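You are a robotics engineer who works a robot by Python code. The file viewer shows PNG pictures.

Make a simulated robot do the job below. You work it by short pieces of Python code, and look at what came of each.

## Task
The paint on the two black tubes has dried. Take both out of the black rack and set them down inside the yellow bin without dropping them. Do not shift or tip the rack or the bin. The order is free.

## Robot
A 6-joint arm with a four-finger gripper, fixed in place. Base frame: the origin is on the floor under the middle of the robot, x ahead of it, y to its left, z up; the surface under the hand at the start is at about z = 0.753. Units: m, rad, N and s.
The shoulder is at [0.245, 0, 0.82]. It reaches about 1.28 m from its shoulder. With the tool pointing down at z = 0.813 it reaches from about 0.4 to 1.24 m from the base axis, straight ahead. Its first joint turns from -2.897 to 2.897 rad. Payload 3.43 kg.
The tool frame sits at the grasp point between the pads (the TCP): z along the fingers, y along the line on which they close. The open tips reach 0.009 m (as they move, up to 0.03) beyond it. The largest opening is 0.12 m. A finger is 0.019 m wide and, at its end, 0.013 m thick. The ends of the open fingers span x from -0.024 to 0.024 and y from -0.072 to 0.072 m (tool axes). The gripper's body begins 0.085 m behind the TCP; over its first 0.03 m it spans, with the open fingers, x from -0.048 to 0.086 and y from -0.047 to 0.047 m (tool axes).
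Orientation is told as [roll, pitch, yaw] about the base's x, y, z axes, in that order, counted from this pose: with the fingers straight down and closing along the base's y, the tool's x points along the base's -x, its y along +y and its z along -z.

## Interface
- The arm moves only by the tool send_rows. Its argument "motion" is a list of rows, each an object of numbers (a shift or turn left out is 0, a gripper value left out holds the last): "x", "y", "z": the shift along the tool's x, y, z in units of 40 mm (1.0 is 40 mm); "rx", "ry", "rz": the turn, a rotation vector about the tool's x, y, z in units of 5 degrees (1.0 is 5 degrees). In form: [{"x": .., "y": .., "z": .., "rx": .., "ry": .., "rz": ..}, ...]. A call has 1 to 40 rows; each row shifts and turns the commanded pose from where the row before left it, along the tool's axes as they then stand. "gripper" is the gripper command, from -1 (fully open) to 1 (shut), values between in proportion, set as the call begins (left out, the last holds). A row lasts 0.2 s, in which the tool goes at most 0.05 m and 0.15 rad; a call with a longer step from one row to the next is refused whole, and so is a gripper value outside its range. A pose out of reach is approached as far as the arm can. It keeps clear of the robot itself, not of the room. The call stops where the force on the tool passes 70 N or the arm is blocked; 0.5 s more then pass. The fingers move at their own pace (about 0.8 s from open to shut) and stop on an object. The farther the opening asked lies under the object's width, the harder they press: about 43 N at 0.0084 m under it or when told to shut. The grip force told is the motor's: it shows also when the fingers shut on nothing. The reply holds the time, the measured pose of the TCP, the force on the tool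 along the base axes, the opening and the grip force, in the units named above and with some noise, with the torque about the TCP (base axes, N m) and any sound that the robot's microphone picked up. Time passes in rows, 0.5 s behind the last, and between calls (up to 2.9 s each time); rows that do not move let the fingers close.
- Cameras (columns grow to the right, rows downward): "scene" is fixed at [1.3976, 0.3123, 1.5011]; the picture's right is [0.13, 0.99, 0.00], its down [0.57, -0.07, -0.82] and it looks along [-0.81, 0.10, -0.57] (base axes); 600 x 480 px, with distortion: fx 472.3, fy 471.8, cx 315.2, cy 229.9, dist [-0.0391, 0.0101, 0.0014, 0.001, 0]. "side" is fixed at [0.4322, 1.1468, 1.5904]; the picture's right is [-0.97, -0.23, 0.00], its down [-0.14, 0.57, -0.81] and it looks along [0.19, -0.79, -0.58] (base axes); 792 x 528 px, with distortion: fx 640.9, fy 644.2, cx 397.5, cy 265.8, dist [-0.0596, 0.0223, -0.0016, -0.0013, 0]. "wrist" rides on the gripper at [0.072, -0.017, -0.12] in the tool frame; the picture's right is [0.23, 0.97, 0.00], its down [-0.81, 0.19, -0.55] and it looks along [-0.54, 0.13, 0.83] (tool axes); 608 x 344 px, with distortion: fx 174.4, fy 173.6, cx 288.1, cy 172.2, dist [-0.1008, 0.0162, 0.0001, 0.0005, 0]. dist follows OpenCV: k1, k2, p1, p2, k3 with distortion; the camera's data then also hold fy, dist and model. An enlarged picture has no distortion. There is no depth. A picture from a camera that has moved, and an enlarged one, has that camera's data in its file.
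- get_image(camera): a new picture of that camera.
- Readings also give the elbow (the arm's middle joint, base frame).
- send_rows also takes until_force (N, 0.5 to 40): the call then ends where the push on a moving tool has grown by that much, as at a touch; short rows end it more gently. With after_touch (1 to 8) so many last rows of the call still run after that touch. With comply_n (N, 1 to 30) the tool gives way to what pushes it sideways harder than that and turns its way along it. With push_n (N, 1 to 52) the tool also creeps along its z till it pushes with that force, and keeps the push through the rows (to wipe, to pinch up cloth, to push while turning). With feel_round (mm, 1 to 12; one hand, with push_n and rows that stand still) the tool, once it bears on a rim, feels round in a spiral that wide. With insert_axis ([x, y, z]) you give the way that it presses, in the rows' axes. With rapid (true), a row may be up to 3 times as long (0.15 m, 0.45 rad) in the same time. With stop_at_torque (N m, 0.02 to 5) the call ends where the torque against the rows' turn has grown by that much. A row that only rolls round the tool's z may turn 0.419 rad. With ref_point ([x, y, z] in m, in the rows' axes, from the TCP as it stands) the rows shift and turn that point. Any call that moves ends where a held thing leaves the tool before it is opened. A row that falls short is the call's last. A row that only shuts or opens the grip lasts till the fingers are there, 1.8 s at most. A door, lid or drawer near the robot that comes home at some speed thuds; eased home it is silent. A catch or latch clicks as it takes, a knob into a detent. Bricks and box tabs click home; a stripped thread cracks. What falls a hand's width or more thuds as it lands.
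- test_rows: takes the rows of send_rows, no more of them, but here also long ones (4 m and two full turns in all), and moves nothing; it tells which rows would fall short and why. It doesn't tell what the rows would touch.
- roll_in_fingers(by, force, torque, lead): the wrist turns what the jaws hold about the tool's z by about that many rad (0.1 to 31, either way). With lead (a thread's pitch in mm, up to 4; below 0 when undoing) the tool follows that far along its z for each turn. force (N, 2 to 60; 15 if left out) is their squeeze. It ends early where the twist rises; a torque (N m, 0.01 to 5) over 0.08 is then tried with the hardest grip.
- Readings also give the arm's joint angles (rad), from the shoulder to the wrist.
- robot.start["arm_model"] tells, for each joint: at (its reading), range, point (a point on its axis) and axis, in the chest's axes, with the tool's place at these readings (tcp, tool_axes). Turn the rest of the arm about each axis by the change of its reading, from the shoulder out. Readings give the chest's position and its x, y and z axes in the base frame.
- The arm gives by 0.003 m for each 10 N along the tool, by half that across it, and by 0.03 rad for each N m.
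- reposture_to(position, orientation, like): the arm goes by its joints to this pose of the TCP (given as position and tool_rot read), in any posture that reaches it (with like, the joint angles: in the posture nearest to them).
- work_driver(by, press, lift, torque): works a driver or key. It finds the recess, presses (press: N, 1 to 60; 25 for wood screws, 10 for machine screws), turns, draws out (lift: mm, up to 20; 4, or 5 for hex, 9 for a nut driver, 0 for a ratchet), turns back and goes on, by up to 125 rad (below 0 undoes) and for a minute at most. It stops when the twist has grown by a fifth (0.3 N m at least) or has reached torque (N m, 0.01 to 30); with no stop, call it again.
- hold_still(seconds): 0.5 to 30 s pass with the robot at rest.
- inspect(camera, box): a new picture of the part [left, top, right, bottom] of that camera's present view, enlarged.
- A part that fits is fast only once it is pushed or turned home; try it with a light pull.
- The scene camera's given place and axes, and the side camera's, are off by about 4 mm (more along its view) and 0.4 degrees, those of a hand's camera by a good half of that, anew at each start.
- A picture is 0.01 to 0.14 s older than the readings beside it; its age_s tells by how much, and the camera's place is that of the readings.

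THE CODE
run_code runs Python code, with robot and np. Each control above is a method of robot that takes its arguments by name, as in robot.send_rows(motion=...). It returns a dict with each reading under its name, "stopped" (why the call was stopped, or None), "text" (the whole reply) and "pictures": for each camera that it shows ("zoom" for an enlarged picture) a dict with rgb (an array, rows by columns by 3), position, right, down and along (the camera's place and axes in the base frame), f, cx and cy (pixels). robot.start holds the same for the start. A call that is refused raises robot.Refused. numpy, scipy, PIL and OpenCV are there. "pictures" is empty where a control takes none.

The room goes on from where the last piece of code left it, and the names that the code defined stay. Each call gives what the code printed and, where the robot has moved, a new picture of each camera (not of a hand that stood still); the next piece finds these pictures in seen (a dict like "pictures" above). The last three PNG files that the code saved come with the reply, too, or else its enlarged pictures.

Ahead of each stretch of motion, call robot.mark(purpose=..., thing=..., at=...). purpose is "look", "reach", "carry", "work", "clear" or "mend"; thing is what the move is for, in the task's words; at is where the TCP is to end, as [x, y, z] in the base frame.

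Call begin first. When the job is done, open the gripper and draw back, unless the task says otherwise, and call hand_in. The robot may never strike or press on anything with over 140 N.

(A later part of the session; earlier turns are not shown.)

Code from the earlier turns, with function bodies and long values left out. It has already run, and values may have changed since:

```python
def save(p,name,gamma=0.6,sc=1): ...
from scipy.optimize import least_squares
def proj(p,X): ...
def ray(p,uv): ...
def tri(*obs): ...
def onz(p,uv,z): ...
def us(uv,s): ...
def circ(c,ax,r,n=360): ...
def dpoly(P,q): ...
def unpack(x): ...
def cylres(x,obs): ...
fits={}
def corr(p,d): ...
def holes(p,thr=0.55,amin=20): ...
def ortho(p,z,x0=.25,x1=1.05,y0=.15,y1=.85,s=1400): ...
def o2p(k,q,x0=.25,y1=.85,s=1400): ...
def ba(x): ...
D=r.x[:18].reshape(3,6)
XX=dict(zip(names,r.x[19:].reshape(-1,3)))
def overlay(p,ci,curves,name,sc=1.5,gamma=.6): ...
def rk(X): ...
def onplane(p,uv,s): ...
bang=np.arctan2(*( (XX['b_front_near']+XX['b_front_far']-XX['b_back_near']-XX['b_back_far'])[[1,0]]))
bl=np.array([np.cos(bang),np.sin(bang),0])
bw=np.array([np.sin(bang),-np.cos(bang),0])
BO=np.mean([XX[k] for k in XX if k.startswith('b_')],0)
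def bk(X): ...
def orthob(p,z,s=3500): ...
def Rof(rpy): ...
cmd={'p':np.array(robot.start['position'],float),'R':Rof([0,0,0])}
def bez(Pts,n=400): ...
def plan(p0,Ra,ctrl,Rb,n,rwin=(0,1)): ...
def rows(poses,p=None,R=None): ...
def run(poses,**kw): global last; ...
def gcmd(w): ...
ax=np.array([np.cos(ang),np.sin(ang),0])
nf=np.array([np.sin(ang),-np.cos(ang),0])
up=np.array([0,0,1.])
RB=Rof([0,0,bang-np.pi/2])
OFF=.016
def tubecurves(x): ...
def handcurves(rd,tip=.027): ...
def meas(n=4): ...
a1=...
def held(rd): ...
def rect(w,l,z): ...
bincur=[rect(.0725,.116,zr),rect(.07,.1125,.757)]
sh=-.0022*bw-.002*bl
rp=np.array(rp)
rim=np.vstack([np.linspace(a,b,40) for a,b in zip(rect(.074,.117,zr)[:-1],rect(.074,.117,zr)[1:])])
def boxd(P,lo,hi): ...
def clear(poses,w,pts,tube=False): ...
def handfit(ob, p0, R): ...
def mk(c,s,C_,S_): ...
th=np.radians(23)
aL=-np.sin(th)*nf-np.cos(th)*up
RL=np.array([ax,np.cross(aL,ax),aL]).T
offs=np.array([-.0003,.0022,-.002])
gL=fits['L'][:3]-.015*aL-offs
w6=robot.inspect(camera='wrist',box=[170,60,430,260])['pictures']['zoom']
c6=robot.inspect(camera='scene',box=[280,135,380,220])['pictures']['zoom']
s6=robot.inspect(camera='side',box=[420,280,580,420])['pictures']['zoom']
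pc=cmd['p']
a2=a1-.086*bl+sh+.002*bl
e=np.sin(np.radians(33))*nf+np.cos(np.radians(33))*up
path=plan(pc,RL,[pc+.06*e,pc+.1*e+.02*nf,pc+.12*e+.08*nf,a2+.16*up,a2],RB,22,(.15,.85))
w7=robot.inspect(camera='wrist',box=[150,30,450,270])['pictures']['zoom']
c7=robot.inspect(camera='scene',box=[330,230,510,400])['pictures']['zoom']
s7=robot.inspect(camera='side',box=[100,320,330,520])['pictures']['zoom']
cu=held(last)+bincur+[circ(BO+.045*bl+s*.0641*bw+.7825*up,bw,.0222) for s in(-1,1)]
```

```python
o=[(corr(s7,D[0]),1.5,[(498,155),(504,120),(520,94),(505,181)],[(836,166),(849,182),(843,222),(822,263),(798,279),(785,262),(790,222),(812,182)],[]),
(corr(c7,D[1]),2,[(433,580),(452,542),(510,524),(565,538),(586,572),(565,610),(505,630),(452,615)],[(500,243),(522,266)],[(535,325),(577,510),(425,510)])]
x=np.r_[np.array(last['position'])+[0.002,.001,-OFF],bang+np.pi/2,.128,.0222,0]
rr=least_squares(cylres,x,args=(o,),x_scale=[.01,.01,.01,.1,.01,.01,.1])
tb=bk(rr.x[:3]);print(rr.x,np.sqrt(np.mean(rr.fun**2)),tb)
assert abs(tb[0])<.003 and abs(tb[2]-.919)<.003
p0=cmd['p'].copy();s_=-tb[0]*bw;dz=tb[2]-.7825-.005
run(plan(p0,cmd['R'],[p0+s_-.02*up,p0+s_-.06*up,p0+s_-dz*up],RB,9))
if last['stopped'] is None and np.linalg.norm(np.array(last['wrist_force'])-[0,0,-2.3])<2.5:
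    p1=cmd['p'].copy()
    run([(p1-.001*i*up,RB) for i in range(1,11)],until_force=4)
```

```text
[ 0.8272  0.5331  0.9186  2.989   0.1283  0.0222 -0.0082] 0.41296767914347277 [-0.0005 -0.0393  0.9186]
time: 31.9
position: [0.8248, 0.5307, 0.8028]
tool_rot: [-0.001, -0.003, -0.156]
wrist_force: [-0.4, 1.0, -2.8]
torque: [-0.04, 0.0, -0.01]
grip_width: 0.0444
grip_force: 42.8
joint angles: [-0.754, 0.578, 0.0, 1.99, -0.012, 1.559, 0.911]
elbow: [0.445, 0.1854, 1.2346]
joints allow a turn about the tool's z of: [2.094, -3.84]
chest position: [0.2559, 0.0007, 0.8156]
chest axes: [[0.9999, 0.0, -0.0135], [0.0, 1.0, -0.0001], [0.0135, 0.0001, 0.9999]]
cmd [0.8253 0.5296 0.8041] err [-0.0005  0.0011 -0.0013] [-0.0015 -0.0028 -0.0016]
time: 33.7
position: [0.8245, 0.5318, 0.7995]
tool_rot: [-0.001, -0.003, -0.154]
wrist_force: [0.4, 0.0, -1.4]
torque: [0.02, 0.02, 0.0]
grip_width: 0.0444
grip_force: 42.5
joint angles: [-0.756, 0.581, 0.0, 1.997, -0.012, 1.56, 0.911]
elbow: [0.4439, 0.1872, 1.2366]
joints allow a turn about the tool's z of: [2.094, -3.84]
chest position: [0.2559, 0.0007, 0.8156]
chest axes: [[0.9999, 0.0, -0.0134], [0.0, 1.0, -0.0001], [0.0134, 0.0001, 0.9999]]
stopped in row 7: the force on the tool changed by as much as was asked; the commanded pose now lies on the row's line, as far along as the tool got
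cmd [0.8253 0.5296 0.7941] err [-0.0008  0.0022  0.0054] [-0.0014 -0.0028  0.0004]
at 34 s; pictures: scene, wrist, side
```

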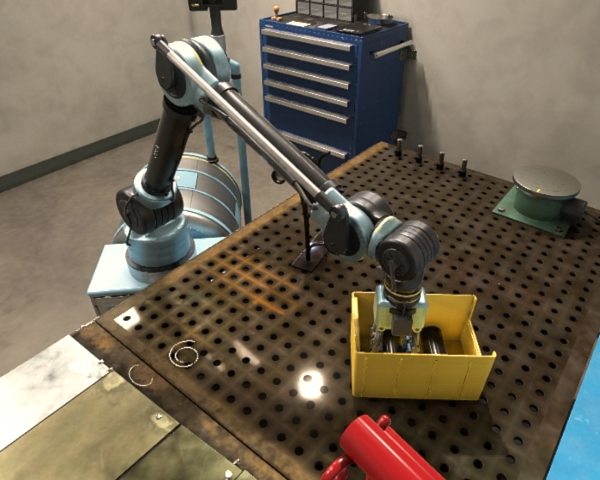

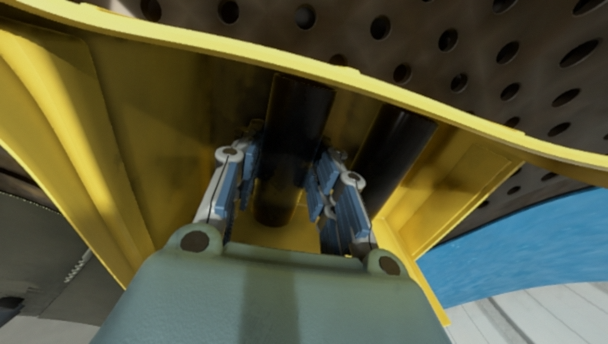

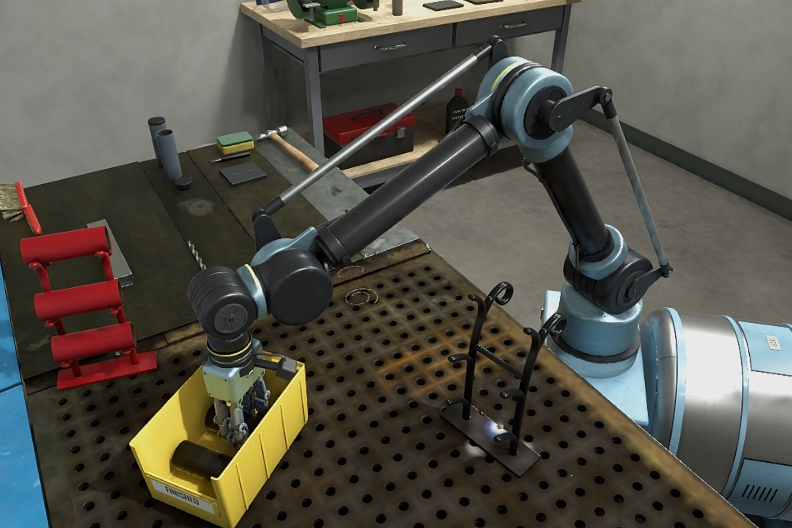

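```python
cmd['p']=np.r_[p1[:2],.8]
pc=cmd['p'].copy()
robot.mark(purpose='clear',thing='lower black tube',at=(pc+.24*up).tolist())
run([(pc,RB)],gripper=gcmd(.06))
assert last['grip_width']>.055
run(plan(pc,RB,[pc+.13*up],RB,7))
run(plan(cmd['p'],RB,[pc+.24*up],RB,5),gripper=-1)
c8=robot.inspect(camera='scene',box=[330,270,510,410])['pictures']['zoom']
s8=robot.inspect(camera='side',box=[100,320,330,520])['pictures']['zoom']
s9=robot.inspect(camera='side',box=[420,250,600,490])['pictures']['zoom']
overlay(c8,1,bincur[:1],'a.png',1.5,.8);overlay(s8,0,bincur[:1],'b.png',1.2,.8)
overlay(s9,0,[np.array([XX[k] for k in('pl1','pl2','pl3','pl4','pl1')]),np.array([XX['topA'],XX['topB']])],'c.png',1.2,.8)
```

```text
time: 34.2
position: [0.8249, 0.5316, 0.7983]
tool_rot: [-0.001, -0.002, -0.154]
wrist_force: [0.6, 0.0, -0.7]
mean force: [-0.01, -0.32, -0.43]
torque: [0.0, -0.01, 0.01]
grip_width: 0.06
grip_force: 0.0
joint angles: [-0.754, 0.583, 0.0, 1.997, -0.01, 1.56, 0.909]
elbow: [0.4482, 0.1906, 1.2357]
joints allow a turn about the tool's z of: [2.094, -3.84]
chest position: [0.2558, 0.0007, 0.8156]
chest axes: [[0.9999, 0.0, -0.0134], [0.0, 1.0, -0.0001], [0.0134, 0.0001, 0.9999]]
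cmd [0.8253 0.5296 0.8   ] err [-0.0004  0.002  -0.0017] [-0.0013 -0.0018  0.0004]
time: 36.2
position: [0.8237, 0.5311, 0.9277]
tool_rot: [-0.003, -0.002, -0.154]
wrist_force: [-0.2, 0.1, -0.2]
torque: [-0.01, 0.0, 0.02]
grip_width: 0.06
grip_force: 0.0
joint angles: [-0.754, 0.501, 0.0, 1.74, -0.01, 1.56, 0.911]
elbow: [0.4181, 0.1653, 1.2546]
joints allow a turn about the tool's z of: [2.094, -3.84]
chest position: [0.2558, 0.0007, 0.8156]
chest axes: [[0.9999, 0.0, -0.0133], [0.0, 1.0, 0.0], [0.0133, 0.0, 0.9999]]
cmd [0.8253 0.5296 0.93  ] err [-0.0016  0.0015 -0.0023] [-0.0033 -0.0015  0.0004]
time: 37.6
position: [0.8248, 0.5305, 1.0379]
tool_rot: [0.005, 0.005, -0.156]
wrist_force: [0.0, 0.3, 0.1]
torque: [0.01, -0.01, 0.03]
grip_width: 0.1199
grip_force: 0.0
joint angles: [-0.754, 0.485, 0.0, 1.499, -0.005, 1.559, 0.911]
elbow: [0.4153, 0.1591, 1.2626]
joints allow a turn about the tool's z of: [2.094, -3.84]
chest position: [0.2558, 0.0007, 0.8156]
chest axes: [[0.9999, 0.0, -0.0133], [0.0, 1.0, -0.0001], [0.0133, 0.0001, 0.9999]]
cmd [0.8253 0.5296 1.04  ] err [-0.0005  0.0009 -0.0021] [ 0.0057  0.0042 -0.0016]
at 38 s; pictures: scene, wrist, side, a.png, b.png, c.png
```

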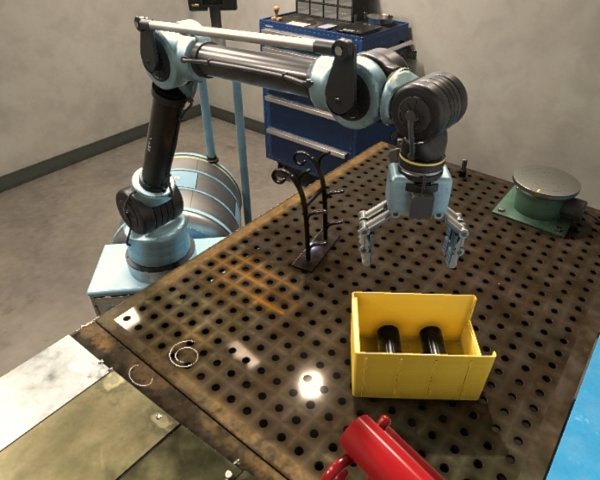

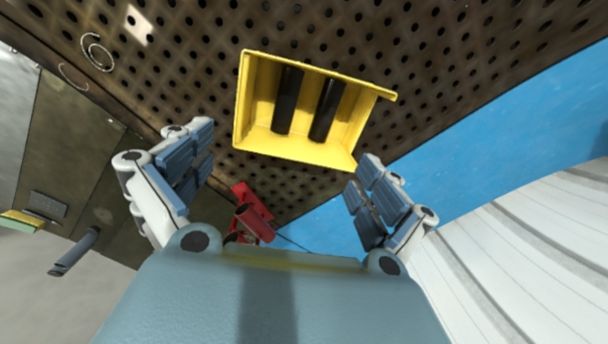

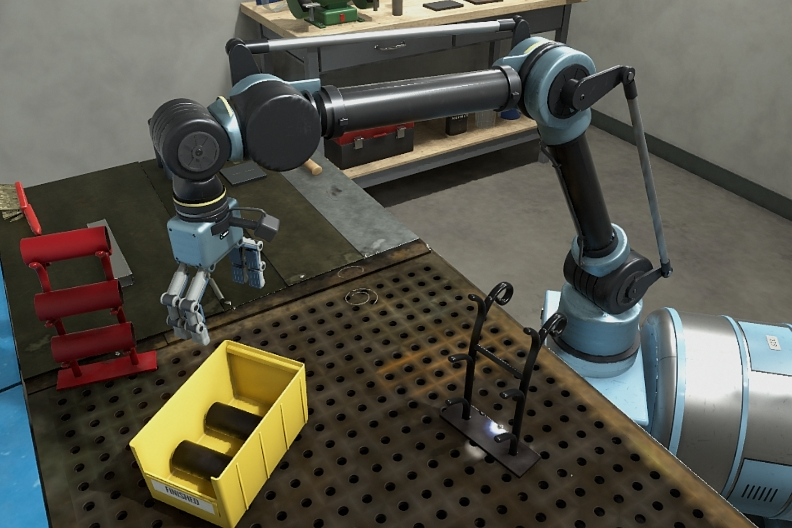

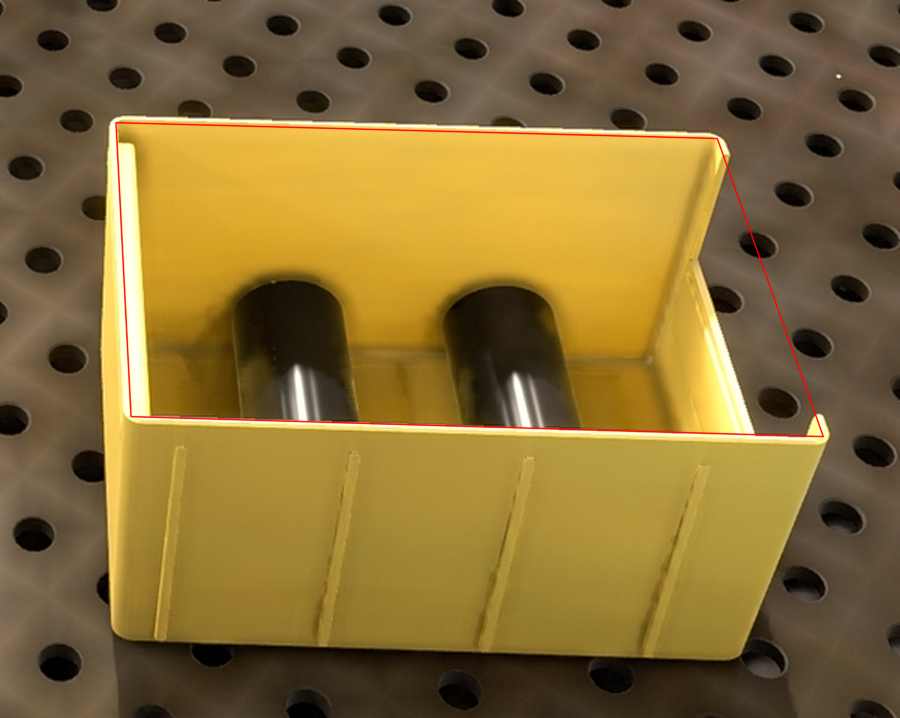

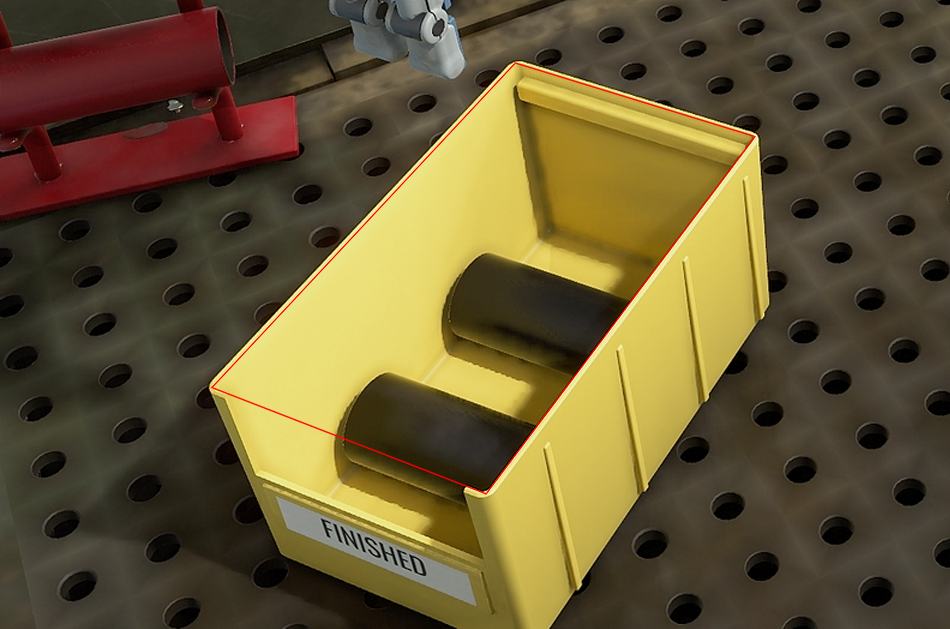

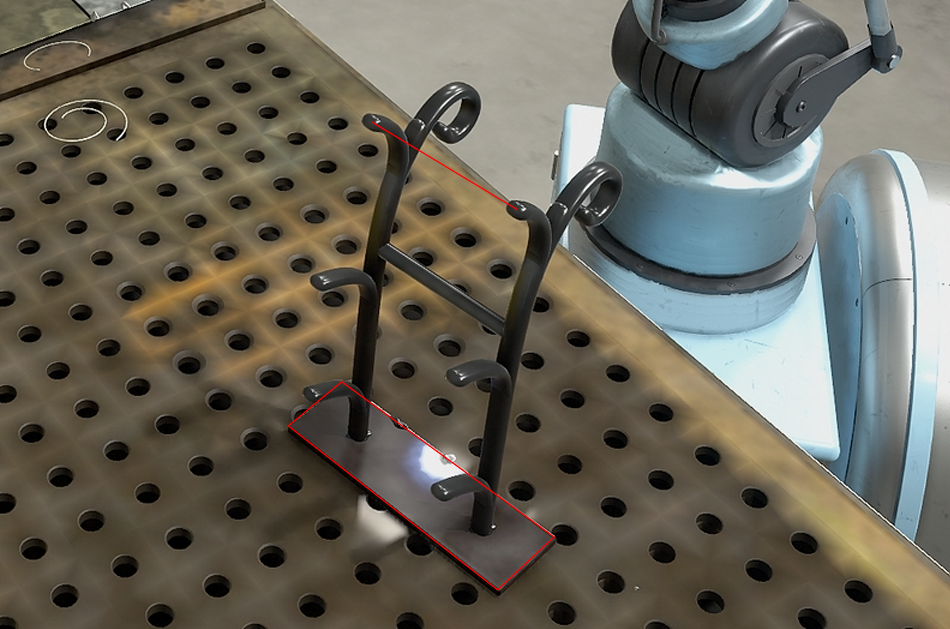

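Request:
hand_in()

```text
Handed in.
```

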